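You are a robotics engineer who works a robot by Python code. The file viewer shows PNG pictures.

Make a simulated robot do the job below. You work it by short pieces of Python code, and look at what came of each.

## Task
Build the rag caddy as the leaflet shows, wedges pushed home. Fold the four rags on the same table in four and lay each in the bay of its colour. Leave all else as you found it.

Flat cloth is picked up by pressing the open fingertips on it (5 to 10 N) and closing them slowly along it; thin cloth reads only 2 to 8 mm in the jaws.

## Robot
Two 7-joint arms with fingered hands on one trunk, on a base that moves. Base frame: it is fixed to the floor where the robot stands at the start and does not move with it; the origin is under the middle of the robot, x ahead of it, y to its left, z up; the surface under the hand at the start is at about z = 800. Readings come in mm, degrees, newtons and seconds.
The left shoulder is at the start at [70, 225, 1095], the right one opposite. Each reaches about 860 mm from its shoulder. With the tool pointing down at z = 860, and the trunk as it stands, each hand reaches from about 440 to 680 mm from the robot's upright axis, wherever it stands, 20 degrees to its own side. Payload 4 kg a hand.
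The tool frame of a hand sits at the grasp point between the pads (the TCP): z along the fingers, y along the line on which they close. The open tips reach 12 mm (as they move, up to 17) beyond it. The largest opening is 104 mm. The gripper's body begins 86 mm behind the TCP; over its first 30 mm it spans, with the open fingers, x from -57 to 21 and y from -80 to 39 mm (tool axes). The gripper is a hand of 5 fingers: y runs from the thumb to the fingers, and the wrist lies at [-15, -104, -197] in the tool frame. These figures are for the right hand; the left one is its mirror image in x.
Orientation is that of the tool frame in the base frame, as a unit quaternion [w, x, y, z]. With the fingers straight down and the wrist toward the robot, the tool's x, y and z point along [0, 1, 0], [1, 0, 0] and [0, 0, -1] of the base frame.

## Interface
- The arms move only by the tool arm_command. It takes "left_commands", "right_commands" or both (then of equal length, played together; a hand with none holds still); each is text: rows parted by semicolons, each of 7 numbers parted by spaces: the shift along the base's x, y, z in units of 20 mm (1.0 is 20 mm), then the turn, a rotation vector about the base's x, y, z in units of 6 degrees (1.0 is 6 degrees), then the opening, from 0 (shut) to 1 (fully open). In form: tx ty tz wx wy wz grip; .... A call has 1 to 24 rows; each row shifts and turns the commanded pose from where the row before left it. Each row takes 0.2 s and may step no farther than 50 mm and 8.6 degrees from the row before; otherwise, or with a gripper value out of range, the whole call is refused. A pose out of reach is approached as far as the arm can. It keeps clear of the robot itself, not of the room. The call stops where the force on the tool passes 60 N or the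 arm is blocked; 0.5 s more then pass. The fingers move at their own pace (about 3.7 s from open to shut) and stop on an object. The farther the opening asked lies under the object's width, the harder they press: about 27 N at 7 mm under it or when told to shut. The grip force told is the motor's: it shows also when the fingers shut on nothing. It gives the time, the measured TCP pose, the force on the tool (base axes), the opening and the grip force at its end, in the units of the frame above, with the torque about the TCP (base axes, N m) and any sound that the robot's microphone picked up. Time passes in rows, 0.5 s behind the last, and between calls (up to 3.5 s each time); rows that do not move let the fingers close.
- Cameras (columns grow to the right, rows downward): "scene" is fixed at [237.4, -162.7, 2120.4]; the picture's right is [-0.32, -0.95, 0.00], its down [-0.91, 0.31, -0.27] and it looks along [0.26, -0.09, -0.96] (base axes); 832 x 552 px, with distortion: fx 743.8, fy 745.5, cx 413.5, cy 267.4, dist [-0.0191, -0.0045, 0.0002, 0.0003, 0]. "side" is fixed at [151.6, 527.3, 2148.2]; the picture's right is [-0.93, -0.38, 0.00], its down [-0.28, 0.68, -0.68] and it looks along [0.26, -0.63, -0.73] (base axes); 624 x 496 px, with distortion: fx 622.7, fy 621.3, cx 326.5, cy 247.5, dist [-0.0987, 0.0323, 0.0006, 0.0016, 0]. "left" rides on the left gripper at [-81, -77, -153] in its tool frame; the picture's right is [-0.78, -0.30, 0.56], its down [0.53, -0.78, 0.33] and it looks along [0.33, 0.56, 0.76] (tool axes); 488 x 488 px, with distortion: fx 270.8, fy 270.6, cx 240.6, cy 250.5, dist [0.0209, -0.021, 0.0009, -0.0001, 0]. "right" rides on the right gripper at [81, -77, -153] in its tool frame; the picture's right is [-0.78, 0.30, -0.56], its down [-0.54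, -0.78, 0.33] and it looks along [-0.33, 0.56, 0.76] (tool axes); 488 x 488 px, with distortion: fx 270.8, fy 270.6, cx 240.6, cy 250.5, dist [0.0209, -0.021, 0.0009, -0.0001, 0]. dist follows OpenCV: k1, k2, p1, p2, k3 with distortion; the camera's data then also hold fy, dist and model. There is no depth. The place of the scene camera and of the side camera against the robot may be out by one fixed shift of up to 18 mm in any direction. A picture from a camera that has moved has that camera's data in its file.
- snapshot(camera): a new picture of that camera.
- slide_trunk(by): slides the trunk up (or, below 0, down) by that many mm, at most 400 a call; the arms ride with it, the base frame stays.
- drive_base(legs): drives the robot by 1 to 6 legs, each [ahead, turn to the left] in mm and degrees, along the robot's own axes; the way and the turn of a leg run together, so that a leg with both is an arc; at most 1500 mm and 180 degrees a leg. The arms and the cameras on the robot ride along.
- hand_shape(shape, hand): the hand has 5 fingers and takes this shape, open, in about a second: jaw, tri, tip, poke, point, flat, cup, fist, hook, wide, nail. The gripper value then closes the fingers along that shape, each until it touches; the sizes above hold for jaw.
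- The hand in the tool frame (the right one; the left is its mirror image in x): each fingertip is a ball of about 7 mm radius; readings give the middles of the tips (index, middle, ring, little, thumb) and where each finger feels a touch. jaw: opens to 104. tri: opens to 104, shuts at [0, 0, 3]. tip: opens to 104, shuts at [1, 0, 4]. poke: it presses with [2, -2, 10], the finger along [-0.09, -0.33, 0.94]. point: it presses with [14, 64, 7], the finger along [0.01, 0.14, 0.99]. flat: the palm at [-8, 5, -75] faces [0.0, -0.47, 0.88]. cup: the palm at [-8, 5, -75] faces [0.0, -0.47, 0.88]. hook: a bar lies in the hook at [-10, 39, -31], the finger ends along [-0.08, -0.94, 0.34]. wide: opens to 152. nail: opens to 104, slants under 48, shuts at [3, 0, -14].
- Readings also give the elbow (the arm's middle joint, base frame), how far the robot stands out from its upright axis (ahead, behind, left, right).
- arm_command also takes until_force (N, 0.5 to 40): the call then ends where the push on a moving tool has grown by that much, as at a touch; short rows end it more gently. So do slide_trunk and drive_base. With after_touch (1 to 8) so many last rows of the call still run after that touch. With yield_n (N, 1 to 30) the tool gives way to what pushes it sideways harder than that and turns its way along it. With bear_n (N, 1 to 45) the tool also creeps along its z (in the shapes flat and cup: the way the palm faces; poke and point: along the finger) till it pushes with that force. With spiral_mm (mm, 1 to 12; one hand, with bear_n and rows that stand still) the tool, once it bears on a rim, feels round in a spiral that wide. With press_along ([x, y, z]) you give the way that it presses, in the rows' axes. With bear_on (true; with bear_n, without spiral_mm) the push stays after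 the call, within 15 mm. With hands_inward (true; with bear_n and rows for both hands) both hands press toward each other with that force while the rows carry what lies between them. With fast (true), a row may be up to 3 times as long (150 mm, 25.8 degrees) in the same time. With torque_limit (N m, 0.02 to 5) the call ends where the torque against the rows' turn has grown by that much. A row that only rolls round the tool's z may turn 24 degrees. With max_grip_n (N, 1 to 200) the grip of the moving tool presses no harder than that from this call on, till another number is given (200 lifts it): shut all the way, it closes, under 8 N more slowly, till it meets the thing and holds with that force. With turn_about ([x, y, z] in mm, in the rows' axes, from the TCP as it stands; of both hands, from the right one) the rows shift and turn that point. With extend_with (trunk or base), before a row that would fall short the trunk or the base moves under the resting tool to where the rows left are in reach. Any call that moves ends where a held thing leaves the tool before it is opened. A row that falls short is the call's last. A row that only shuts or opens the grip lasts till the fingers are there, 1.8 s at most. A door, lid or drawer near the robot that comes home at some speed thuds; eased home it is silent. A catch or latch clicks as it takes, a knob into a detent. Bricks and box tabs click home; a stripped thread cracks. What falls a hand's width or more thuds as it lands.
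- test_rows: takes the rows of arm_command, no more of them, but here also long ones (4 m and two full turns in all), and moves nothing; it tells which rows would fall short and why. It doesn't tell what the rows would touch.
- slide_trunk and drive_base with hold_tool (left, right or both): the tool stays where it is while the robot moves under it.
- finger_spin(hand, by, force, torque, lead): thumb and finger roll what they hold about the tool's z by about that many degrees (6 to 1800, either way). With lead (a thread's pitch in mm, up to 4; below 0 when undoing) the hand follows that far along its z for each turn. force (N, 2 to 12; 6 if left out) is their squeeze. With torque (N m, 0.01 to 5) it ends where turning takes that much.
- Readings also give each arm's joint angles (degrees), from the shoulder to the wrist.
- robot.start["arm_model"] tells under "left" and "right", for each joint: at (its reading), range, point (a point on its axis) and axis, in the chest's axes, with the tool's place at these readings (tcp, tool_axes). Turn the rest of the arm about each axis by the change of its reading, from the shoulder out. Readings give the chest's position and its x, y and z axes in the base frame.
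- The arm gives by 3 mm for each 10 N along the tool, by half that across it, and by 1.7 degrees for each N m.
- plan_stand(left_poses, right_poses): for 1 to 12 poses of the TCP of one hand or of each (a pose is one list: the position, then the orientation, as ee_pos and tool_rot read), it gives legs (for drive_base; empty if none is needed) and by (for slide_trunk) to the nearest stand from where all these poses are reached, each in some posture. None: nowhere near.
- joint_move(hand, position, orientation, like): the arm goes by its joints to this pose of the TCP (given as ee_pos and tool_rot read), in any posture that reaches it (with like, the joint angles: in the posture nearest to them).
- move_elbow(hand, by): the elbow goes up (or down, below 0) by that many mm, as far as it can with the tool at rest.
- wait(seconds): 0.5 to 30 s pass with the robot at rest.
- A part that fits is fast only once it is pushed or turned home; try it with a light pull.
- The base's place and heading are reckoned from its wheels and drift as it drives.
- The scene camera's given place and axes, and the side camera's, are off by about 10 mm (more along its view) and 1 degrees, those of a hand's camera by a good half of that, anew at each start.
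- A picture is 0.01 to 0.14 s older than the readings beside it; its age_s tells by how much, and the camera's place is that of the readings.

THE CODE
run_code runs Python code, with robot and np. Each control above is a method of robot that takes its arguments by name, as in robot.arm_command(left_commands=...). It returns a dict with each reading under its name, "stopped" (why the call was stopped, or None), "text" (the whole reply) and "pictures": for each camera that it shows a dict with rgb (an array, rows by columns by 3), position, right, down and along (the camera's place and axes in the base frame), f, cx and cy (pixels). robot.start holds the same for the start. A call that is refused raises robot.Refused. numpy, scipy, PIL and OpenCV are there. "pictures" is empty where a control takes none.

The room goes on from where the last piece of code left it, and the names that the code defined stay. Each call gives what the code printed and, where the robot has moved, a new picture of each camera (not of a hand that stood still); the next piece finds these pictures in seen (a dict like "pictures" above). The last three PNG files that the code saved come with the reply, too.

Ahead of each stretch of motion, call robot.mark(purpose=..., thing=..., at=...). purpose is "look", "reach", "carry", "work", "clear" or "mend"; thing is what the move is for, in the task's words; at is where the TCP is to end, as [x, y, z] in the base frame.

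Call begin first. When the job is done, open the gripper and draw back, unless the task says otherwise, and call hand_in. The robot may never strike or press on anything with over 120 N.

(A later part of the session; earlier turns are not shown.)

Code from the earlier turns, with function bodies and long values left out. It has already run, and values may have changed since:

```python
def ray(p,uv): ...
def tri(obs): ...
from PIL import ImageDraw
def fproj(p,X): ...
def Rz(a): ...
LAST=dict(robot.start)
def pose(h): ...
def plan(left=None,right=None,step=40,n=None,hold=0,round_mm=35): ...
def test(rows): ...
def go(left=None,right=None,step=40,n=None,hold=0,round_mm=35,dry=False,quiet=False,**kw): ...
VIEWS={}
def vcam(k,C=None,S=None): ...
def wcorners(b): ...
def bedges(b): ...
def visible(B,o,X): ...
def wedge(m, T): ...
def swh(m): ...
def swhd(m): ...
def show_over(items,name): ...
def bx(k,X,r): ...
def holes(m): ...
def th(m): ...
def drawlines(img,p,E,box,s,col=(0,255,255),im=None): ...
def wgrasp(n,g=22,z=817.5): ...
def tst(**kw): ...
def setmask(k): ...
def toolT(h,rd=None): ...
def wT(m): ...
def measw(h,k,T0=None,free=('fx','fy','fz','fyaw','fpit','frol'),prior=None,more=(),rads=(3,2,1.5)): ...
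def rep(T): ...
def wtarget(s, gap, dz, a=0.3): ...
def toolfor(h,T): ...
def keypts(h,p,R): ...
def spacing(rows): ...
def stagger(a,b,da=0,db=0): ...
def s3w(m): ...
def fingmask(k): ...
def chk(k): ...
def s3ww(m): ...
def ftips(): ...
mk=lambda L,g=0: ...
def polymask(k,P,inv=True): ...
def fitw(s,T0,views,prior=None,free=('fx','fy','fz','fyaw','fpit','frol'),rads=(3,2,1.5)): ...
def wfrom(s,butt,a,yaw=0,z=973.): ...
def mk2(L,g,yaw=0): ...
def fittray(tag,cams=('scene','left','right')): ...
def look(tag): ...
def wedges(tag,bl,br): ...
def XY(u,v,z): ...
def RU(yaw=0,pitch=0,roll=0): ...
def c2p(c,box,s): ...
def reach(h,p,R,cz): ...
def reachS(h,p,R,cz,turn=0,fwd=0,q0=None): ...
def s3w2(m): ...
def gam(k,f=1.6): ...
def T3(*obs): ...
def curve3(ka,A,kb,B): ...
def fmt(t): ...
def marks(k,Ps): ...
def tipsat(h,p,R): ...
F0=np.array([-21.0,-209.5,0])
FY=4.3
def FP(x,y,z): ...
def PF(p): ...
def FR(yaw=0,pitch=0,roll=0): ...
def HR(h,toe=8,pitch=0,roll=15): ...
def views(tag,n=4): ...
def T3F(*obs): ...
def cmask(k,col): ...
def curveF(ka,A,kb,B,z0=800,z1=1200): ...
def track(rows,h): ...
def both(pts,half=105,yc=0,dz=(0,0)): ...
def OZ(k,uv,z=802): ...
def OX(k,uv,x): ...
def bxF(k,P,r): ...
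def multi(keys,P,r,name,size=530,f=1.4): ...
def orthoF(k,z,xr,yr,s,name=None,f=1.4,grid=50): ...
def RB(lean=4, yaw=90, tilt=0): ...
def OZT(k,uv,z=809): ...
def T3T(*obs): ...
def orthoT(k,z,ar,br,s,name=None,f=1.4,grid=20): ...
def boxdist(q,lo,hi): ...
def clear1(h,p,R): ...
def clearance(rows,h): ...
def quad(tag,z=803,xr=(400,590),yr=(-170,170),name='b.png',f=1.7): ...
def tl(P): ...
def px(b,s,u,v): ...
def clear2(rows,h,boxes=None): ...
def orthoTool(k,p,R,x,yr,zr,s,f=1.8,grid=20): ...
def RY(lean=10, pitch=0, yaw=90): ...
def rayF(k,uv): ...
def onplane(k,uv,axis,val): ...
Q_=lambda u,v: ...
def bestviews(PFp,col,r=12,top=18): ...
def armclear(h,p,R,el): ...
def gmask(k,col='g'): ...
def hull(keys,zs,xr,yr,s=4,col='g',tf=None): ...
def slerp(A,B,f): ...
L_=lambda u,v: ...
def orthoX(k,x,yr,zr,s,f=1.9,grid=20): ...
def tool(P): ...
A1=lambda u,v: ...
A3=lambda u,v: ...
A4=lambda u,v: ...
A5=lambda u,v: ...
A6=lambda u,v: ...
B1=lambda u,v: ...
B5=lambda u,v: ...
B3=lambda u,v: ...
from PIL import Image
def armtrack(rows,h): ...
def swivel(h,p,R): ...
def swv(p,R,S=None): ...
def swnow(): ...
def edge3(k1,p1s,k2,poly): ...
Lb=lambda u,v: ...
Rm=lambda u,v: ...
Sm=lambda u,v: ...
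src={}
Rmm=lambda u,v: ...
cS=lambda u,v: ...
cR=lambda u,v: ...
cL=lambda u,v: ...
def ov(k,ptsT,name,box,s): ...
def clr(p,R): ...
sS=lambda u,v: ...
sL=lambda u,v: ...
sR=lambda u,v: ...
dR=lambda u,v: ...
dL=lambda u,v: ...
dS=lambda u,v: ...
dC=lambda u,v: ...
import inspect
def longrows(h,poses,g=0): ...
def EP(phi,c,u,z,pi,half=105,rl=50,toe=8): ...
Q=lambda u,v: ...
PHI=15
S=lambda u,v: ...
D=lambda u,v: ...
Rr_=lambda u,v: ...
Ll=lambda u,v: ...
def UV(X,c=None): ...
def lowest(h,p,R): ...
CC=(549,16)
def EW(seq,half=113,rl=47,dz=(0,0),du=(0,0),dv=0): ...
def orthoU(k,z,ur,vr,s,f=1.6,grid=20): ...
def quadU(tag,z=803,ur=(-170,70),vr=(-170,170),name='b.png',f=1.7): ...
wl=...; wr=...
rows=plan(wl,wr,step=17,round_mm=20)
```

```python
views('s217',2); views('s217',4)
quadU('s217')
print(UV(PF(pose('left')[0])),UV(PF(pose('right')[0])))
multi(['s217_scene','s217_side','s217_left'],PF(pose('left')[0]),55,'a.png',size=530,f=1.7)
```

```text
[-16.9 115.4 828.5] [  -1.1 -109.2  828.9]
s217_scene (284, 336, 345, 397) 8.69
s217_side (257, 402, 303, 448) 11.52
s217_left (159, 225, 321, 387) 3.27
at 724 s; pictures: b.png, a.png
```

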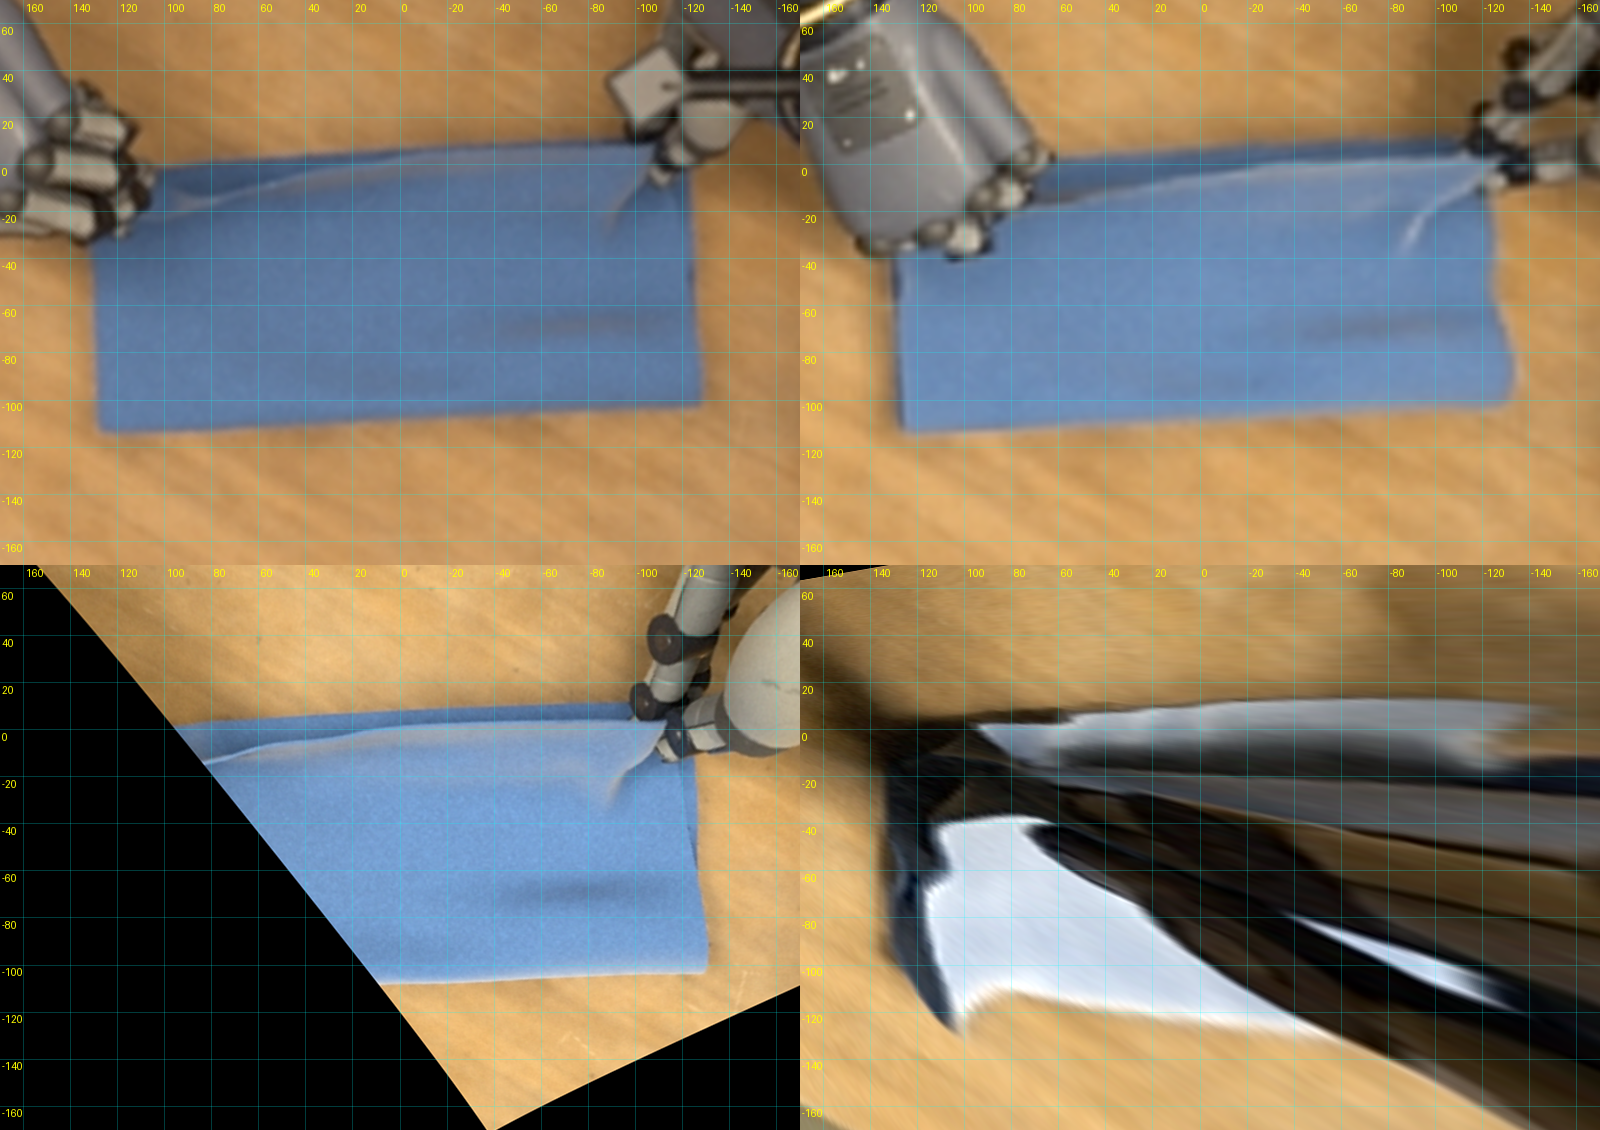

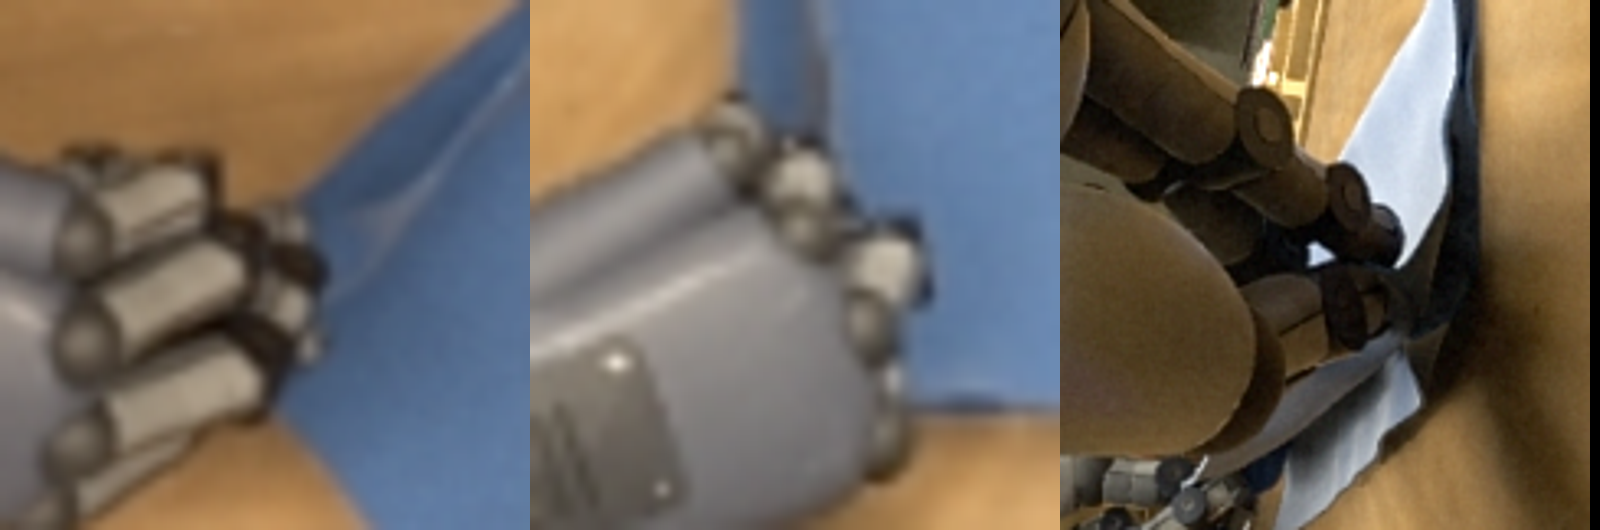

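```python
for k in sorted(src.keys(),key=lambda s:int(''.join(c for c in str(s) if c.isdigit()) or 0)):
    t=src[k]
    if 'quad(' in t and 'def quad' not in t: print(k,'|',t[:420].replace('\n',' ;; '))
```

```text
74 |  ;; def steps2(P,g=None,**kw): ;;     rows={} ;;     for h,poses in P.items(): ;;         p,R=pose(h);rows[h]=[] ;;         for p2,R2 in poses: ;;             rows[h].append(list((p2-p)/20)+list(np.degrees(Rot.from_matrix(R2@R.T).as_rotvec())/6)+[GRIP[h] if g is None else g]);p,R=p2,R2 ;;     r=send(rows,**kw);show(r,list(P));return r ;; P={} ;; for h in ('left','right'): ;;     p,R=pose(h);p1=p+dW(-0.7,0.3,-3);P[h]=[(p1,R)]*2+lerp_poses((p1,R),(
231 | wl=[(FP(468,117,896),HR('left',8,6,15),0),(FP(510,117,863),HR('left',8,15,15),0),(FP(539,117,821),HR('left',8,25,15),0)] ;; wr=[(FP(474,-93,909),HR('right',8,6,15),0),(FP(521,-93,869),HR('right',8,15,15),0),(FP(553,-93,821),HR('right',8,25,15),0)] ;; rows=plan(left=wl,right=wr,step=20,hold=1,round_mm=30); n=len(rows['left']) ;; print(n,fmt(test(rows))); sp=spacing(rows); print(min(sp),min(clearance(rows,'right'))) ;; assert 'eve
233 | views('s121',8) ;; mosaic([(gam('s121_right',1.9),(220,225,320,325),8),(gam('s121_left',1.9),(190,250,320,380),6),(gam('s121_side',1.9),(265,315,325,375),9),(gam('s121_left',1.9),(418,10,488,140),4.2),(gam('s121_scene',1.9),(385,260,445,320),9)],'a.png') ;; quad('s121',806,(420,610)) ;; print(LAST['right_fingertips'],[l for l in r['text'].split('\n') if 'touch' in l])
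234 | robot.mark(purpose='mend',thing='blue rag',at=list(map(float,FP(541,-92,820)))) ;; wr=[(FP(548,-92,846),HR('right',8,10,13),0.26),(FP(531,-91,838),HR('right',8,-5,11),0.26),(FP(541,-91,821),HR('right',8,-12,10),0.26)] ;; wl=[(FP(544,119,834),HR('left',8,8,12),0.26),(FP(541,120,823),HR('left',8,-12,10),0.26)] ;; rows=plan(left=wl,right=wr,step=22,hold=1,round_mm=8); n=len(rows['left']) ;; print(n,fmt(test(rows)),min(spacing(rows)
236 |  ;; views('s123') ;; quad('s123',z=806,xr=(430,620),yr=(-170,190)) ;; Image.fromarray(np.hstack([gam('s123_left',1.5),gam('s123_right',1.5)])).resize((1600,800),Image.LANCZOS).save('c.png') ;; Image.fromarray(gam('s123_scene',1.3)).resize((1664,1104),Image.LANCZOS).save('a.png') ;; print(PF(pose('left')[0]),PF(pose('right')[0])) ;; 
237 |  ;; p,R=pose('right') ;; print(LAST['right_fingertips']) ;; robot.mark(purpose="mend",thing="blue rag",at=[float(x) for x in np.round(p+R[:,1]*18+[0,0,-6])]) ;; r=send({'right':[[0,0,-0.15,0,0,0,0.26],[0,0,-0.12,0,0,0,0.26],[0,0,0,0,0,0,0.26],[0,0,0,0,0,0,0.26]]},bear_n=4) ;; show(r,['right']) ;; d=R[:,1]*17.7/7/20 ;; rows=[[d[0],d[1],d[2],0,0,0,0.26+0.34*(i+1)/7] for i in range(7)] ;; r=send({'right':rows},bear_n=4); show(r,['right']); pri
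238 |  ;; R=HR('left',8,-12,10) ;; w=[(FP(545,100,819),R,0.26),(FP(560,100,818.7),R,0.26),(FP(600,100,819),R,0.26),(FP(616,100,832),R,0.26)] ;; rows=plan(left=w,step=10,round_mm=6) ;; print(len(rows['left']),test(rows)) ;; robot.mark(purpose="work",thing="blue rag",at=[float(x) for x in np.round(w[-1][0])]) ;; r=send(rows); show(r) ;; views('s125') ;; quad('s125',z=806,xr=(430,620),yr=(-170,190)) ;; Image.fromarray(np.hstack([gam('s125_left',1.5),ga
242 |  ;; views('s127',6) ;; quad('s127',z=804,xr=(430,690),yr=(-170,190)) ;; Image.fromarray(np.hstack([gam('s127_left',1.5),gam('s127_right',1.5)])).resize((1600,800),Image.LANCZOS).save('c.png') ;; 
244 |  ;; robot.mark(purpose="reach",thing="blue rag",at=[float(x) for x in np.round(wr[-1][0])]) ;; r=send(rows); show(r) ;; views('s128',4) ;; quad('s128',z=804,xr=(430,690),yr=(-170,190)) ;; print(PF(pose('right')[0])) ;; 
245 |  ;; R=FR(108.5,0,0) ;; robot.mark(purpose="work",thing="blue rag",at=[float(x) for x in np.round(FP(560,11,950))]) ;; r=go(right=[(FP(560.5,11,817),R,0.48)],step=14,quiet=True) ;; r=send({'right':[[0]*6+[0.48]]*4+[[0]*6+[0]]*3},bear_n=7); show(r,['right']); print(r['right_fingertips']) ;; views('s129',3) ;; quad('s129',z=804,xr=(430,690),yr=(-170,190)) ;; 
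248 |  ;; quad('s130',z=803,xr=(430,690),yr=(-170,190)) ;; Image.fromarray(np.hstack([gam('s130_left',1.8),gam('s130_right',1.6)])).resize((1600,800),Image.LANCZOS).save('c.png') ;; 
297 |  ;; z0=1047 ;; wl,wr=both([(603,z0,0),(585,z0-33,0),(538,z0-60,0),(445,z0-145,0)],half=102,yc=10,dz=(0,-15)) ;; rows=plan(left=wl,right=wr,step=26,round_mm=30) ;; t=test(rows); print(len(rows['left']),t[:60],min(spacing(rows)),min(clear2(rows,'right'))) ;; robot.mark(purpose="work",thing="green rag",at=[float(x) for x in np.round(wr[-1][0])]) ;; if t.startswith('every'): ;;     r=send(rows); show(r) ;;     views('s150',2); views('s150',6) ;;  
298 |  ;; wl=[(FP(490,118,880),HR('left',8,8,15),0),(FP(530,124,845),HR('left',8,18,15),0),(FP(545,126,826),HR('left',8,20,15),0)] ;; wr=[(FP(492,-88,868),HR('right',8,-3,15),0),(FP(529,-83,840),HR('right',8,-6,13),0),(FP(542,-81,824),HR('right',8,-8,12),0)] ;; rows=plan(left=wl,right=wr,step=20,round_mm=24) ;; t=test(rows); print(len(rows['left']),t[:60],min(spacing(rows)),min(clear2(rows,'right'))) ;; if t.startswith('every'): ;;     r=se
299 |  ;; wl=[(FP(558,128,821),HR('left',8,22,15),0)] ;; wr=[(FP(533,-83,821),HR('right',8,-8,12),0)] ;; rows=plan(left=wl,right=wr,n=3); r=send(rows) ;; rows=plan(right=[(FP(540,-83,823),HR('right',8,-10,11),0.27)],n=6); r=send(rows); show(r) ;; views('s152',2); views('s152',8) ;; quad('s152',z=804,xr=(430,630),yr=(-160,190)) ;; mosaic([(gam('s152_right',1.8),(140,240,320,420),4.4),(gam('s152_side',1.9),(265,330,325,390),13)],'a.png') ;; 
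300 |  ;; R=HR('right',8,-10,11) ;; wr=[(FP(560,-76,823),R,0.27),(FP(596,-76,826),R,0.27),(FP(618,-78,848),R,0.27)] ;; rows=plan(right=wr,step=14,round_mm=10) ;; robot.mark(purpose="work",thing="green rag",at=[float(x) for x in np.round(wr[-1][0])]) ;; r=send(rows) ;; wl=[(FP(563,128,823),HR('left',8,22,15),0.26),(FP(570,129,832),HR('left',8,22,15),0.26)] ;; rows=plan(left=wl,n=6,round_mm=4) ;; robot.mark(purpose="clear",thing="green rag",at=[flo
301 |  ;; Rs=FR(92.5,0,0) ;; wr=[(FP(600,-55,872),FR(35,-6,6),0.44),(FP(535,15,858),FR(85,0,0),0.44),(FP(527,24,838),Rs,0.44),(FP(527,24,817),Rs,0.44)] ;; wl=[(FP(582,150,875),HR('left',8,12,14),0.26),(FP(610,235,915),HR('left',8,-8,10),0.26)] ;; rows=plan(left=wl,right=wr,step=44,round_mm=20) ;; t=test(rows); print(len(rows['right']),t[:50],spacing(rows)) ;; robot.mark(purpose="reach",thing="green rag",at=[float(x) for x in np.round(wr[-1]
302 |  ;; robot.mark(purpose="work",thing="green rag",at=[float(x) for x in np.round(FP(527,24,950))]) ;; r=send({'right':[[0]*6+[0.44]]*5+[[0]*6+[0]]*3},bear_n=9); show(r,['right']); print(r['right_fingertips']) ;; views('s155',4) ;; quad('s155',z=804,xr=(430,630),yr=(-160,190)) ;;
at 724 s; pictures: none, as the robot has not moved
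```

```python
tags=[k[:-6] for k in VIEWS if k.endswith('_scene') and k[1:4].isdigit() and int(k[1:4])>=165]
for t in tags:
    rd=VIEWS[t+'_scene']['read']; print(t,PF(rd['left_ee_pos']),PF(rd['right_ee_pos']),rd['left_width'],rd['right_width'])
```

```text
s165 [725.2 234.3 915.1] [839.3  55.7 811.9] 27.4 0.0
s166 [725.8 234.1 914.7] [774.6  13.9 909.7] 27.4 0.0
s167 [611.1 233.2 914.8] [659.7  13.2 909.8] 27.4 0.0
s168 [611.7 233.3 914.4] [ 556.3  -54.6 1168.3] 27.4 0.0
s169 [611.7 233.3 914.4] [ 556.3  -54.6 1168.3] 27.4 0.0
s170 [484.1  66.4 992.6] [ 542.   -55.1 1167.8] 27.4 0.0
s171 [484.1  66.4 992.6] [ 542.   -55.1 1167.8] 27.4 0.0
s172 [495.7 -41.7 990.8] [ 542.1  -55.1 1167.6] 23.4 0.0
s173 [495.7 -41.7 990.8] [ 542.1  -55.1 1167.6] 23.4 0.0
s174 [495.5 -41.5 990.9] [ 542.   -55.  1167.6] 0.0 0.0
s175 [ 604.7  109.2 1078. ] [ 605.3  -89.9 1077.9] 0.0 0.0
s176 [ 604.7  109.2 1078. ] [ 605.3  -89.9 1077.9] 0.0 0.0
s177 [ 570.8   79.8 1171.4] [ 572.4  -62.4 1062.5] 0.0 29.2
s178 [ 570.8   79.8 1171.4] [ 572.4  -62.4 1062.5] 0.0 29.2
s179 [ 570.8   79.8 1171.4] [ 572.4  -62.4 1062.5] 0.0 29.2
s180 [ 570.8   79.7 1171.3] [564.6  22.9 970.4] 0.0 25.6
s181 [ 570.8   79.7 1171.3] [564.6  22.9 970.4] 0.0 25.6
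s182 [ 570.9   79.8 1171.3] [564.5  22.8 970.4] 0.0 0.0
s183 [ 604.8  113.  1077.9] [ 605.   -93.6 1077.5] 0.0 0.0
s184 [ 604.8  113.  1077.9] [ 605.   -93.6 1077.5] 0.0 0.0
s185 [442.9 115.3 927.6] [443.1 -94.7 931.9] 0.0 0.0
s186 [564.1 110.6 828.2] [ 569.2 -102.1  828.1] 0.0 0.0
s187 [587.8 114.2 834.3] [ 591.2 -105.1  834.5] 28.4 28.4
s188 [610.3 235.  915. ] [531.4   2.4 816.6] 28.4 45.0
s189 [609.5 235.  915.3] [531.7   3.2 811.9] 28.4 0.0
s190 [610.2 235.  914.9] [530.4   1.6 952.6] 28.4 0.0
s191 [610.2 235.  914.9] [530.4   1.6 952.6] 28.4 0.0
s192 [610.2 234.8 914.8] [ 472.9 -454.   956.9] 28.4 0.0
s193 [610.2 234.8 914.8] [ 472.9 -454.   956.9] 28.4 0.0
s194 [610.1 234.8 914.7] [ 529.4 -284.2  848. ] 28.4 0.0
s195 [610.2 234.8 914.8] [ 526.5 -248.3  915.5] 28.4 23.4
s196 [724.9 234.6 914. ] [ 706.2 -361.7 1010.6] 28.4 28.8
s197 [724.  234.7 914.8] [ 714.4 -366.4  862.6] 28.4 28.8
s198 [724.  234.7 914.7] [ 716.1 -365.1  825.6] 28.4 28.8
s199 [723.8 235.  915. ] [ 716.  -364.8  820.2] 28.4 0.0
s200 [723.2 235.  915.4] [ 714.7 -371.4  820.2] 28.4 0.0
s201 [723.8 234.6 915. ] [ 707.7 -361.6  980.1] 28.4 0.0
s202 [609.  234.5 914.4] [ 582.1 -362.1 1107.4] 28.4 0.0
s203 [ 587.5   55.5 1051. ] [ 504.2  -60.  1105.4] 28.4 0.0
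s204 [ 587.5   55.5 1051. ] [ 504.2  -60.  1105.4] 28.4 0.0
s205 [575.6 -40.9 965.2] [ 504.3  -59.8 1105.2] 28.4 0.0
s206 [575.6 -40.9 965.2] [ 504.3  -59.8 1105.2] 28.4 0.0
s207 [575.9 -40.7 965.4] [ 504.4  -59.9 1105.1] 0.0 0.0
s208 [ 570.    79.6 1172.1] [ 558.1  -38.2 1095.1] 0.0 29.5
s209 [ 570.    79.6 1172.1] [ 558.1  -38.2 1095.1] 0.0 29.5
s210 [ 570.    79.6 1172.1] [ 558.1  -38.2 1095.1] 0.0 29.5
s211 [ 570.    79.6 1172.1] [ 558.1  -38.2 1095.1] 0.0 29.5
s212 [ 545.3  130.  1194.8] [ 557.7  -37.8 1095.3] 0.0 29.5
s213 [ 545.6  129.9 1194.8] [535.3  23.1 984.4] 0.0 26.3
s214 [ 545.7  130.1 1194.8] [551.9  58.5 969.7] 0.0 26.3
s215 [ 556.3  157.2 1078.2] [ 613.4  -55.4 1078.6] 0.0 0.0
s216 [402.   92.9 923.9] [ 460.7 -124.8  925.9] 0.0 0.0
s217 [502.8 123.1 828.5] [576.2 -89.8 828.9] 0.0 0.0
at 724 s; pictures: none, as the robot has not moved
```

```python
s=800/340
ims=[orthoF(k,803,(440,630),(-170,170),s,grid=20,f=1.6) for k in ('s186_scene','s186_right','s187_scene','s187_right','s188_scene','s188_side')]
Image.fromarray(np.vstack([np.hstack(ims[:2]),np.hstack(ims[2:4]),np.hstack(ims[4:])])).save('a.png')
```

```text
at 724 s; pictures: a.png
```

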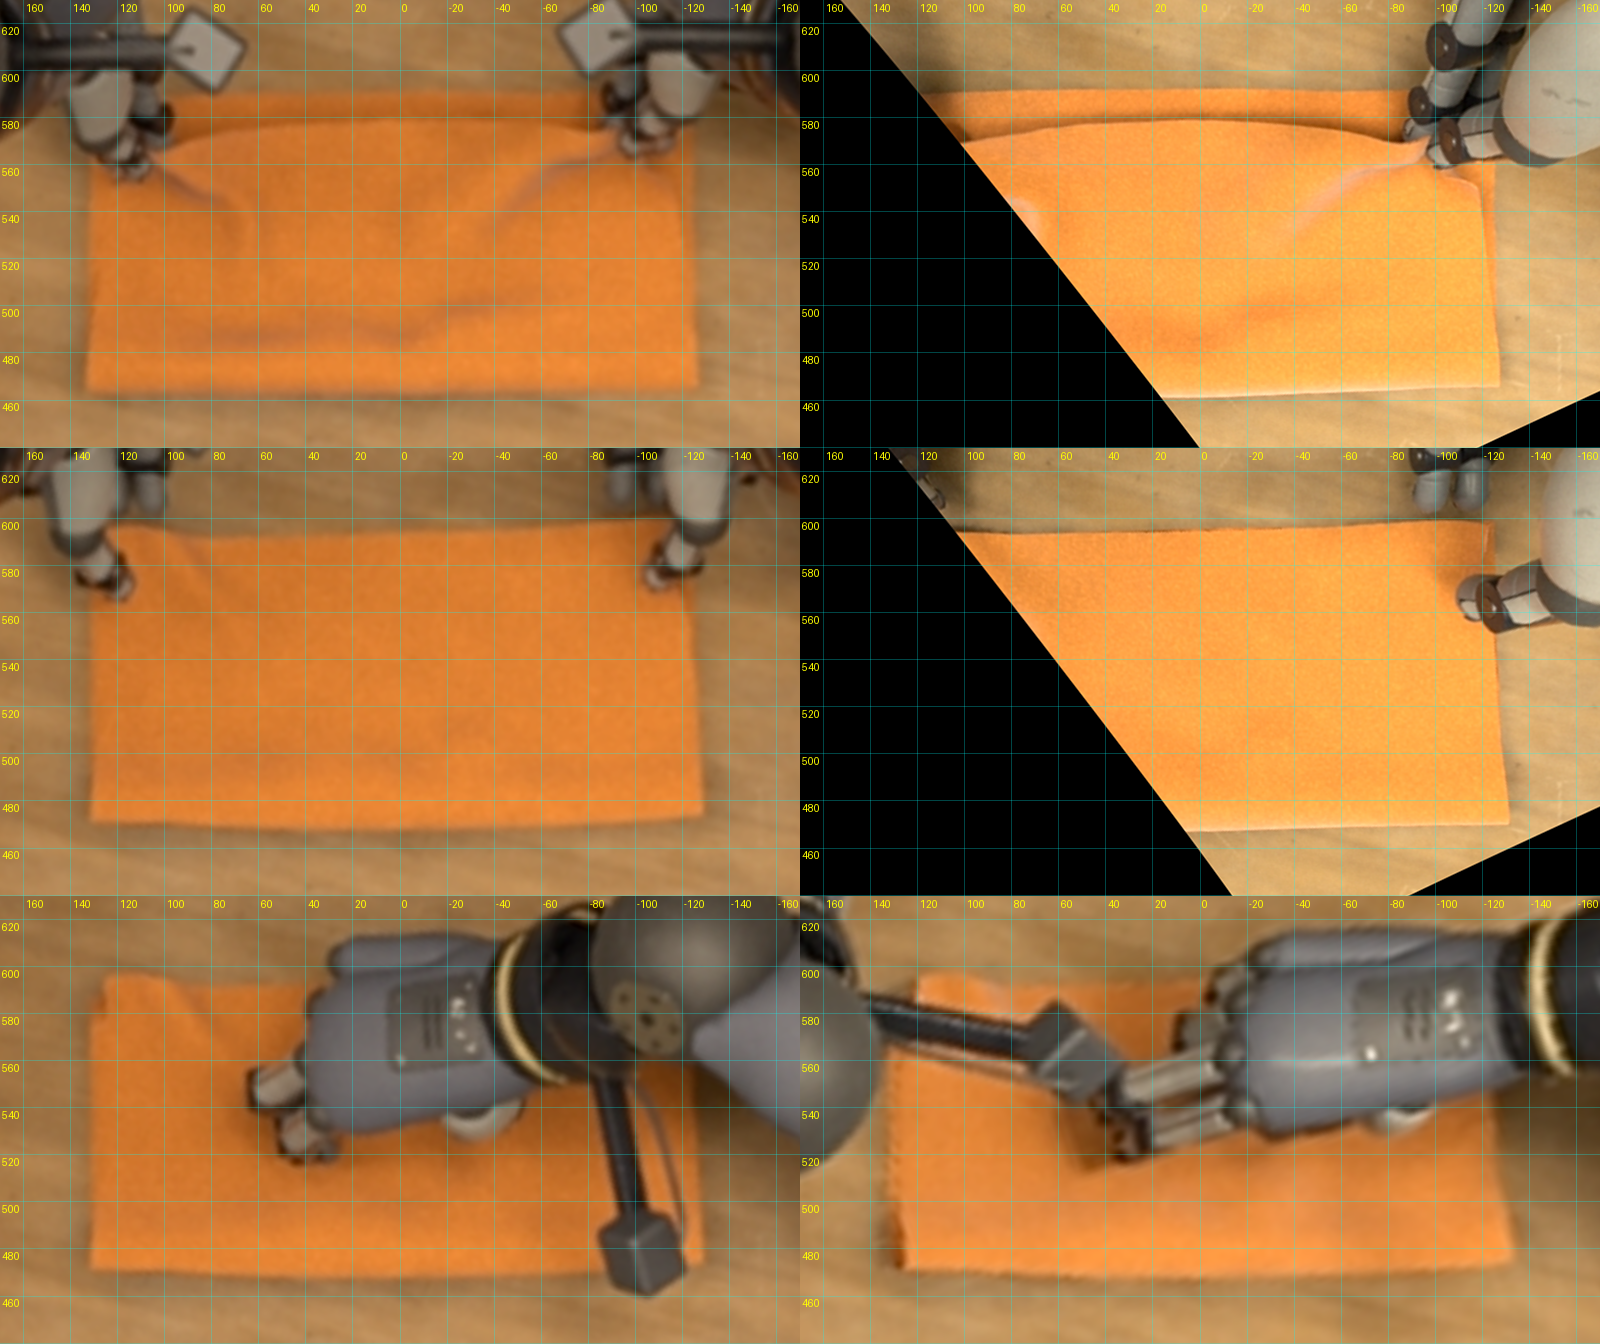

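```python
def E2(u,z,pi,g):
    a,b=EW([(u,z,pi)],half=112.5,rl=46,du=(-16,0),dv=3); return [(a[0][0],a[0][1],g)],[(b[0][0],b[0][1],g)]
wl,wr=E2(-7,823,22,0)
robot.mark(purpose='work',thing='blue rag, first fold',at=list(wr[-1][0]))
r=go(wl,wr,n=3,quiet=True)
a1,b1=E2(-2,824,22,0.26); a2,b2=E2(10,835,22,0.26)
robot.mark(purpose='clear',thing='blue rag',at=list(b2[-1][0]))
r=go(a1+a2,b1+b2,n=7,round_mm=4)
```

```text
t 726.8 stopped: None
  left [481.8, -45.0, 835.3] ypr [-152.1  -21.9   42.8] F [-2.6, -2.8, 1.2] M [0.19, -0.12, 0.19] w 27.7 gf 0.0 q [  58.   33.  -65.   57.  134.  -97. -144.] el [264.0, 204.0, 1001.0]
  right [570.8, -252.4, 835.3] ypr [27.4 22.2 14.9] F [0.3, -3.5, -2.0] M [0.57, 0.19, -0.15] w 28.1 gf 0.0 q [ 83.  28. -96.  74.  92. -61.  29.] el [368.0, -544.0, 1106.0]
  > left joints allow a turn about the tool's z of: [40.0, -160.0]
  > right joints allow a turn about the tool's z of: [100.0, -70.0]
  > stops so far: 1, the hardest at 83 N
at 727 s; pictures: scene, right, left, side
```

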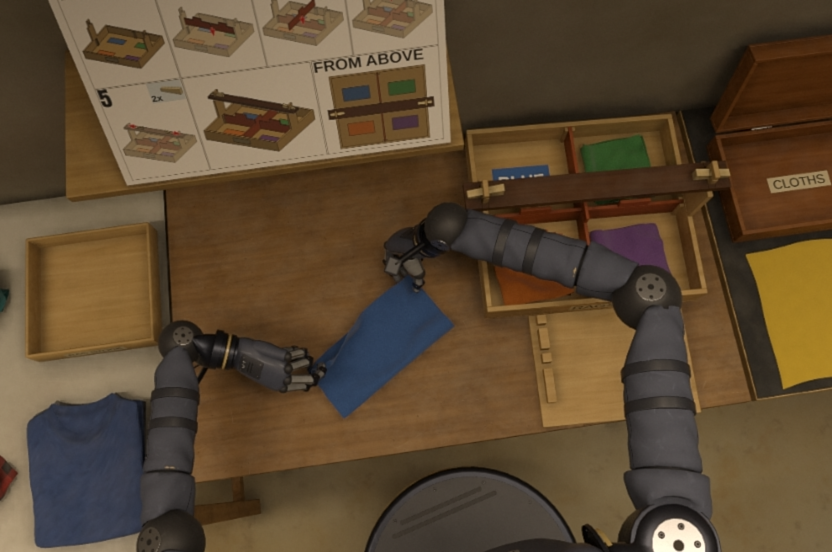

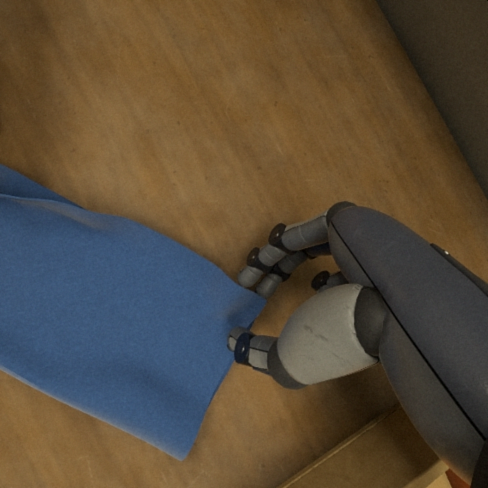

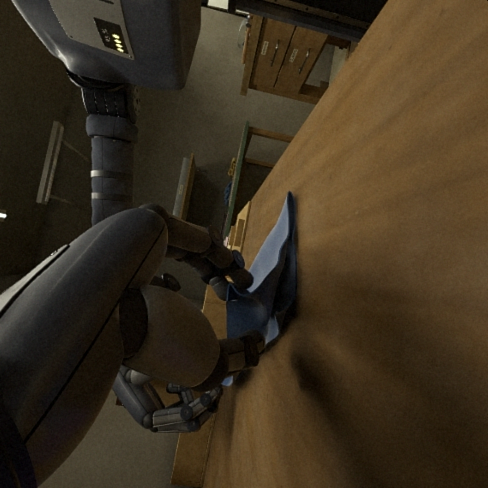

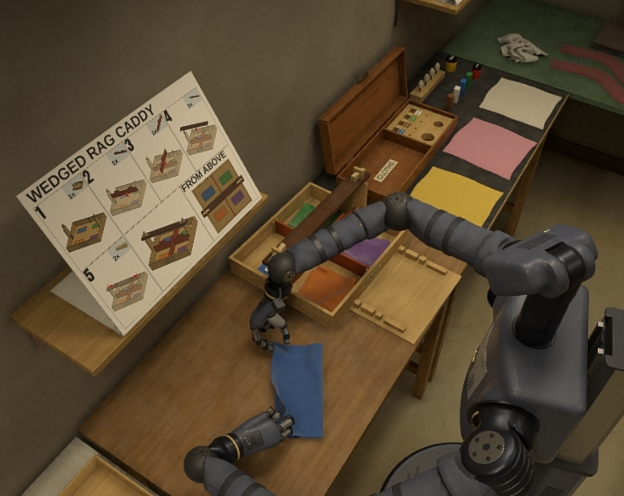

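```python
views('s218',2); views('s218',4)
quadU('s218')
multi(['s218_scene','s218_side','s218_left'],PF(pose('left')[0])+[-10,0,-15],55,'a.png',size=530,f=1.7)
```

```text
s218_scene (283, 337, 344, 398) 8.69
s218_side (256, 405, 302, 451) 11.52
s218_left (184, 215, 343, 374) 3.33
at 727 s; pictures: b.png, a.png
```

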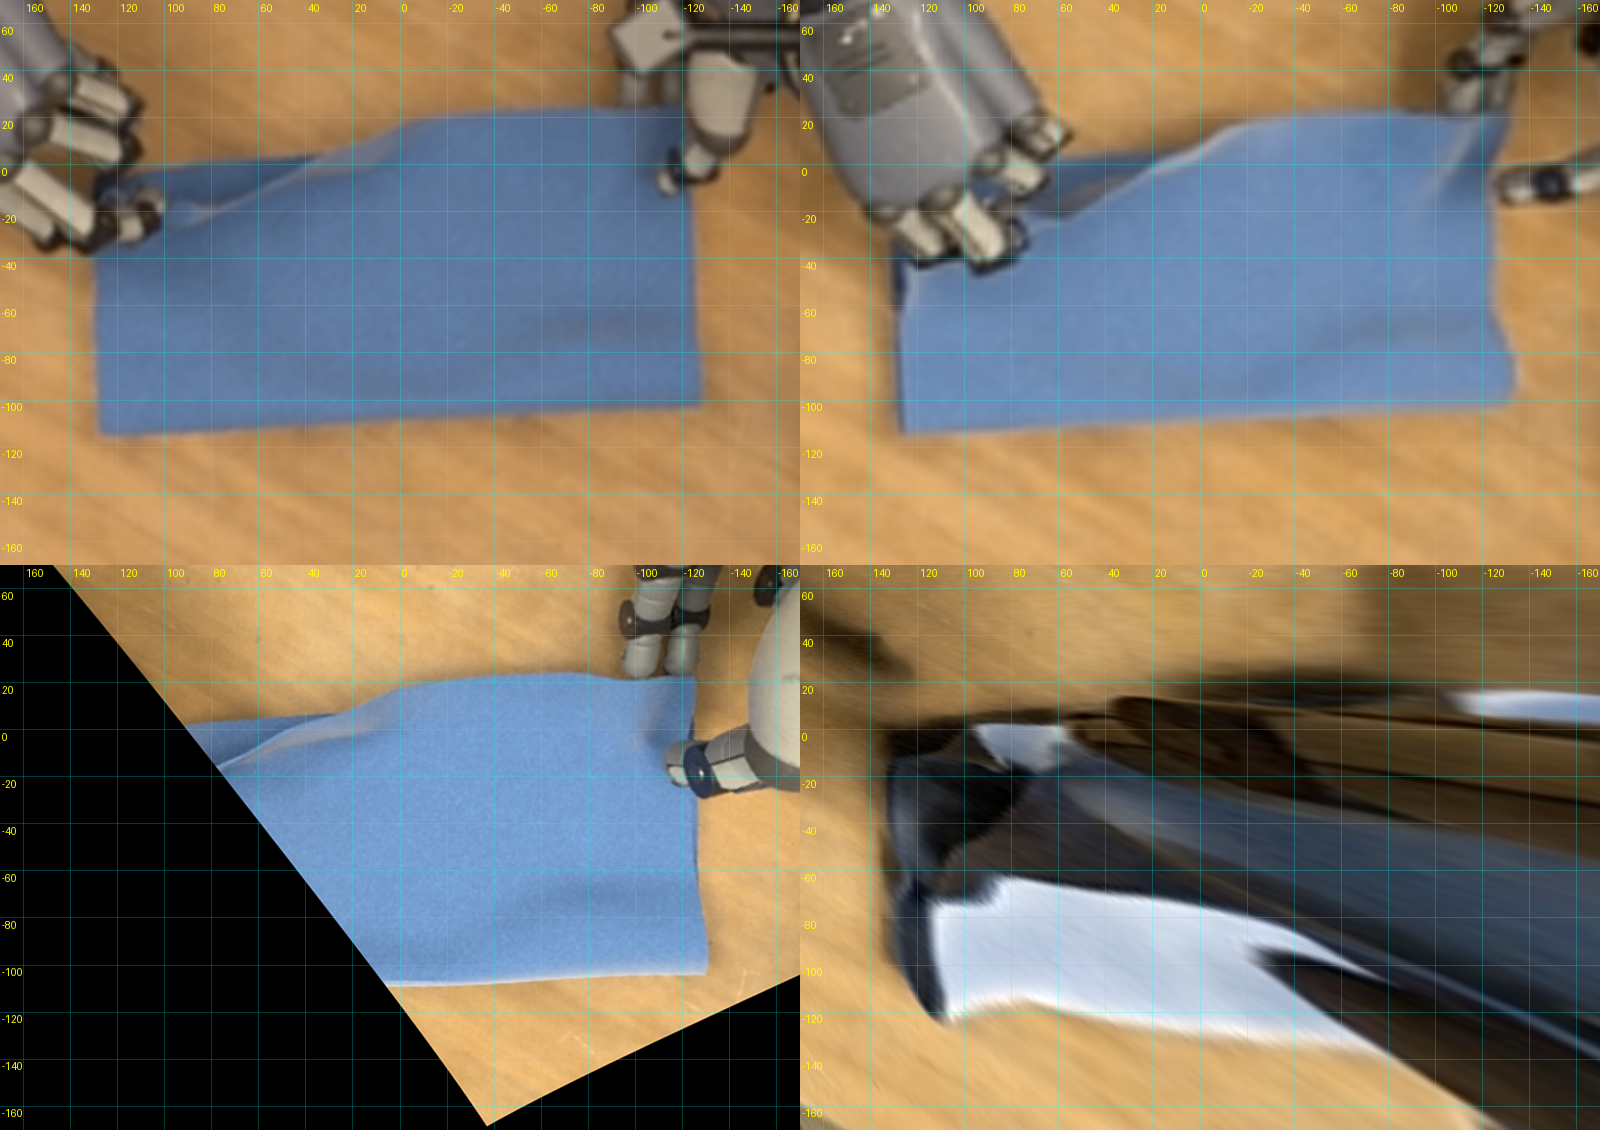

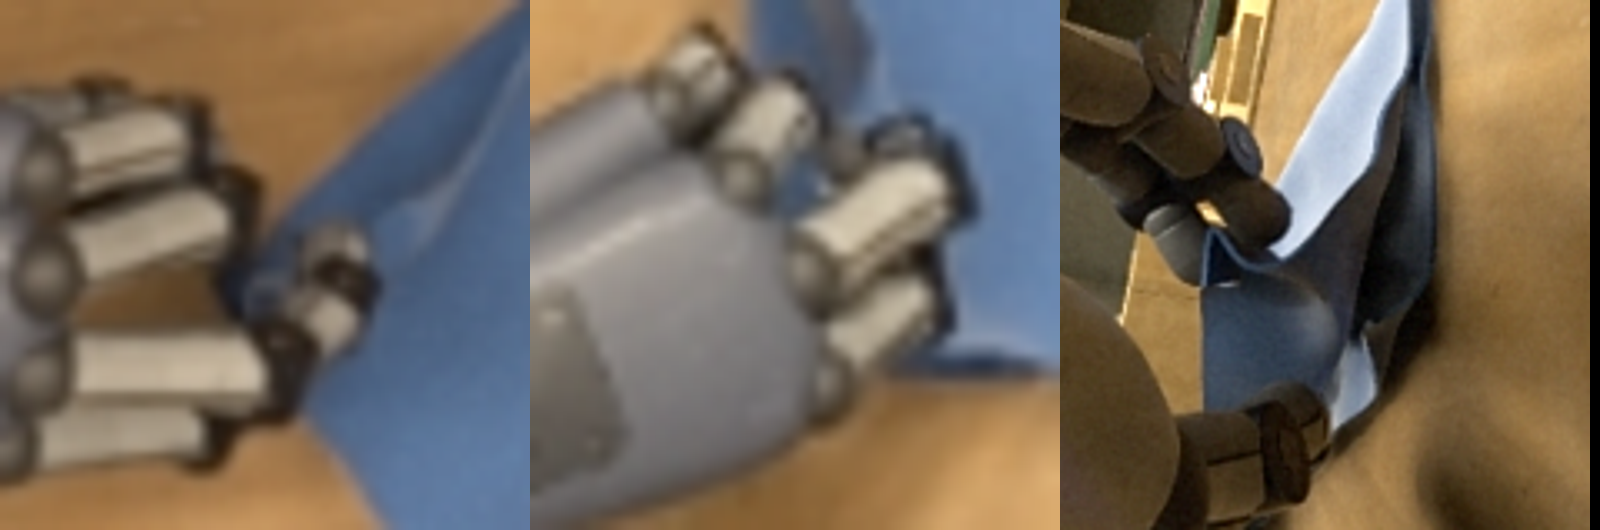

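```python
def onV(k,uv,v):
    c=vcam(k); d=ray(c,np.array(uv,float)) if 'ray' in globals() else None
    return c,d
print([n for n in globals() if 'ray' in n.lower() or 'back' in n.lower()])
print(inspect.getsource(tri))
def orthoV(k,v,ur,zr,s,f=1.8,grid=10):
    import cv2
    c=vcam(k); us=np.arange(ur[1],ur[0],-1/s); zs=np.arange(zr[1],zr[0],-1/s)
    U,Z=np.meshgrid(us,zs); P=(np.c_[U.ravel(),np.full(U.size,v),Z.ravel()]@Rz(PHI).T+[CC[0],CC[1],0])@Rz(FY).T+F0
    uv=fproj(c,P).astype(np.float32)
    im=cv2.remap(gam(k,f),uv[:,0].reshape(U.shape),uv[:,1].reshape(U.shape),cv2.INTER_CUBIC)
    I=Image.fromarray(im); d=ImageDraw.Draw(I,'RGBA')
    for x in range(int(np.ceil(ur[0]/grid))*grid,ur[1],grid): d.line([((ur[1]-x)*s,0),((ur[1]-x)*s,I.height)],fill=(0,255,255,50)); d.text(((ur[1]-x)*s+2,2),str(x),fill=(255,255,0))
    for y in range(int(np.ceil(zr[0]/grid))*grid,zr[1],grid): d.line([(0,(zr[1]-y)*s),(I.width,(zr[1]-y)*s)],fill=(0,255,255,50)); d.text((2,(zr[1]-y)*s+2),str(y),fill=(255,255,0))
    return np.array(I)
Image.fromarray(np.vstack([orthoV(k,127,(-130,40),(790,865),8,f=2.2) for k in ('s217_left','s218_left')])).save('a.png')
```

```text
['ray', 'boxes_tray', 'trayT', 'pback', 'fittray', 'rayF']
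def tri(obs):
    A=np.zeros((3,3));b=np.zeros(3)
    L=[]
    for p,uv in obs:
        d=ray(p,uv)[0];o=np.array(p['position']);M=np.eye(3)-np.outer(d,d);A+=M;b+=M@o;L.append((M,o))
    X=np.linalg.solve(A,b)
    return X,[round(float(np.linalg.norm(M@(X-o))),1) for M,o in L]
at 727 s; pictures: a.png
```

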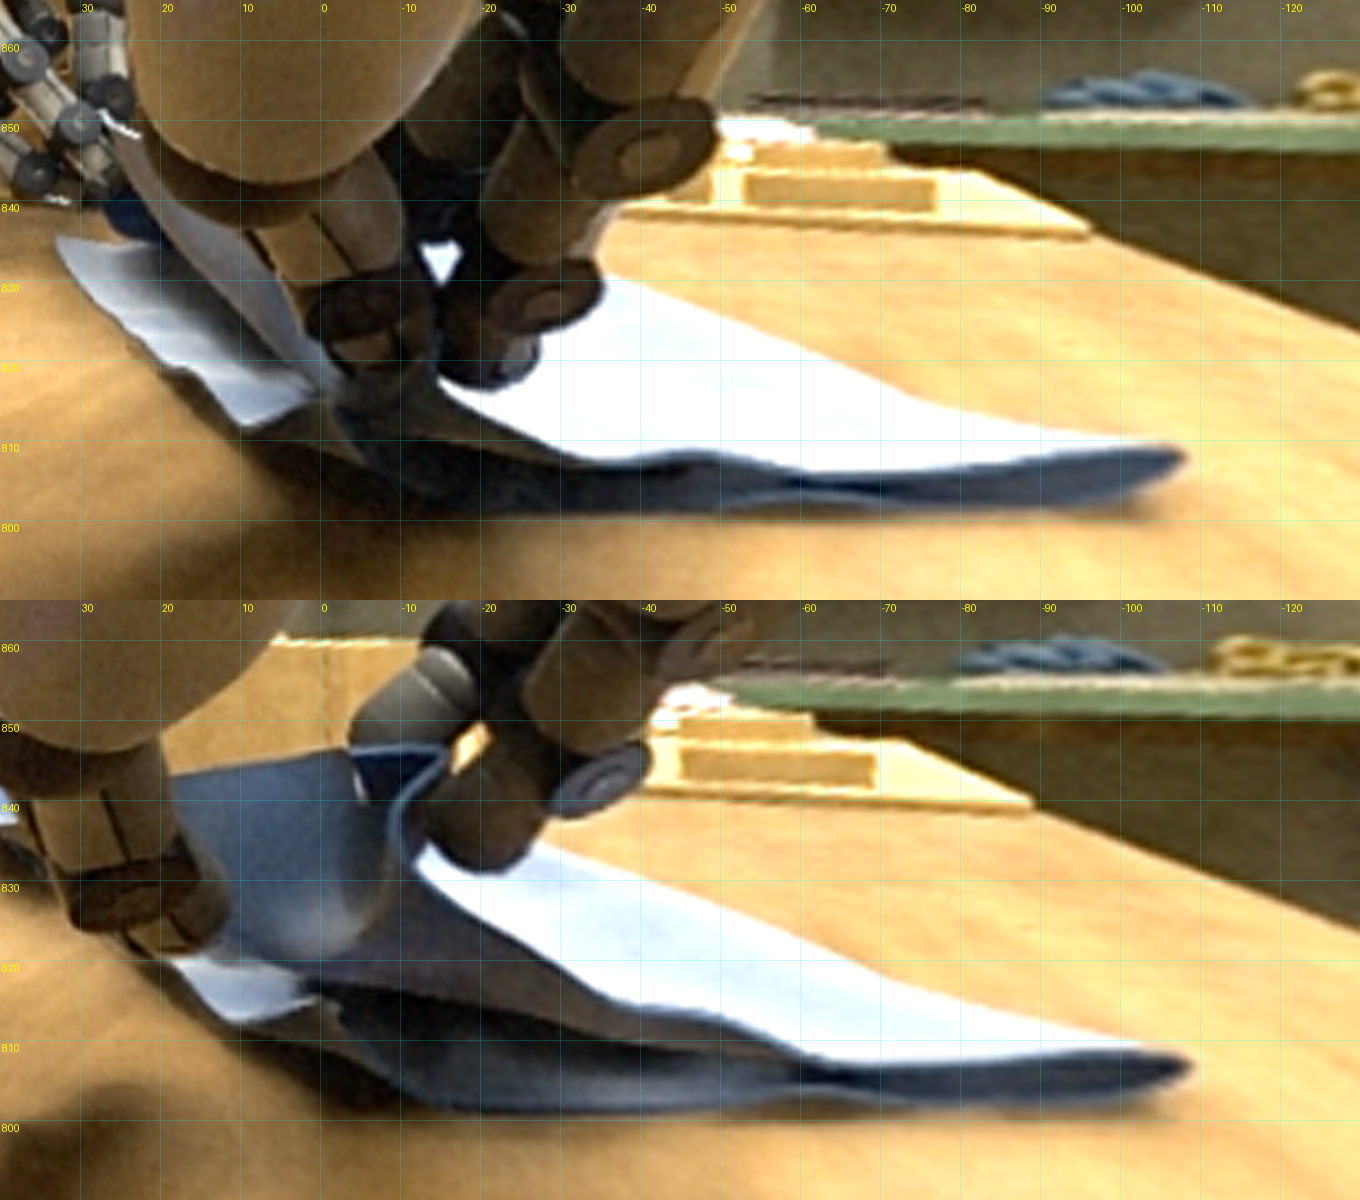

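```python
b1=T3F(('s215_scene',(161,341)),('s215_right',(36,148))); b2=T3F(('s215_scene',(153,225)),('s215_right',(157,133))); b3=T3F(('s215_scene',(28,358)),('s215_right',(0,66)))
print(b1,b2,b3)
for u,z,pi,rl in [(10,835,22,46),(35,828,10,42),(55,828,2,40),(62,850,0,36)]:
    a,b=EW([(u,z,pi)],half=112.5,rl=rl,du=(-16,0),dv=1); p,R=a[0][0],a[0][1]
    print(u,lowest('left',p,R)[:3],'cam',PF(p+R@[-86,-85,-164]),'wrist',PF(p+R@[15,-104,-197]),'idx',UV(PF(p+R@[-9,21,4])),'mid',UV(PF(p+R@[8,21,5])))
print(LAST['left_fingertips'])
```

```text
(array([654.6, 358.1, 839.5]), [7.3, 7.3]) (array([865.1, 308.1, 835.6]), [3.6, 3.6]) (array([720.5, 592.9, 821. ]), [6.5, 6.5])
10 [(820, 0), (825, 20), (827, 1)] cam [537.3 324.8 861. ] wrist [605.7 298.3 940.2] idx [-29.2 113.9 834.4] mid [-23.2 101.5 844.4]
35 [(818, 20), (819, 0), (829, 9)] cam [558.3 326.3 880.9] wrist [611.5 289.  967.1] idx [ -3.6 114.5 822.8] mid [  0.  101.3 833. ]
55 [(817, 20), (823, 0), (825, 9)] cam [570.9 327.2 896.2] wrist [613.4 283.8 985.4] idx [ 17.3 114.8 819.9] mid [ 19.6 101.3 830. ]
62 [(839, 20), (845, 0), (845, 9)] cam [577.4 323.5 932.1] wrist [ 619.3  273.6 1018.2] idx [ 24.5 115.5 841.5] mid [ 26.5 101.3 850.7]
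[[-9.3, 20.4, 3.3], [9.3, 20.8, 3.9], [25.1, -6.6, -54.9], [35.7, -8.4, -62.0], [0.6, -22.8, 2.9]]
at 727 s; pictures: none, as the robot has not moved
```

```python
wl=[]
for u,z,pi,rl in [(35,829,10,42),(60,828,2,40),(70,848,0,37)]:
    a,b=EW([(u,z,pi)],half=112.5,rl=rl,du=(-16,0),dv=1); wl.append((a[0][0],a[0][1],0.26))
def UP(u,v,z): return FP(*(np.array([CC[0],CC[1],0.])+Rz(PHI)@np.array([u,v,z])))
wr=[(UP(26,-108,840),Rz(PHI)@HR('right',8,20,15),0.3),(UP(20,-85,872),FR(PHI+32,12,9),0.44)]
rows=plan(wl,wr,step=17,round_mm=10); print(len(rows['left']),min(spacing(rows)),min(clear2(rows,'right')),test(rows)[:100])
if 'every row' in test(rows):
    robot.mark(purpose='work',thing='blue rag: smooth the corner down',at=list(wl[-1][0]))
    r=go(wl,wr,step=17,round_mm=10)
```

```text
12 202 (43, 16, 0) every row is in reach
left fingertips at the last pose, as now bent (base frame): [[518.0, -33.0, 83
t 729.7 stopped: None
  left [538.8, -27.5, 847.3] ypr [-152.7    0.3   37. ] F [-1.7, -1.4, -0.4] M [-0.11, -0.05, 0.07] w 28.1 gf 0.0 q [  67.   33.  -70.   60.  120.  -91. -147.] el [285.0, 202.9, 1041.0]
  right [572.9, -226.6, 872.2] ypr [51.3 12.   8.5] F [-0.6, -1.6, -1.3] M [0.38, -0.09, -0.13] w 44.6 gf 0.1 q [ 84.  28. -92.  77.  93. -59.   4.] el [371.0, -540.0, 1116.0]
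  > left joints allow a turn about the tool's z of: [40.0, -150.0]
  > right joints allow a turn about the tool's z of: [140.0, -60.0]
  > stops so far: 1, the hardest at 83 N
at 730 s; pictures: scene, right, left, side
```

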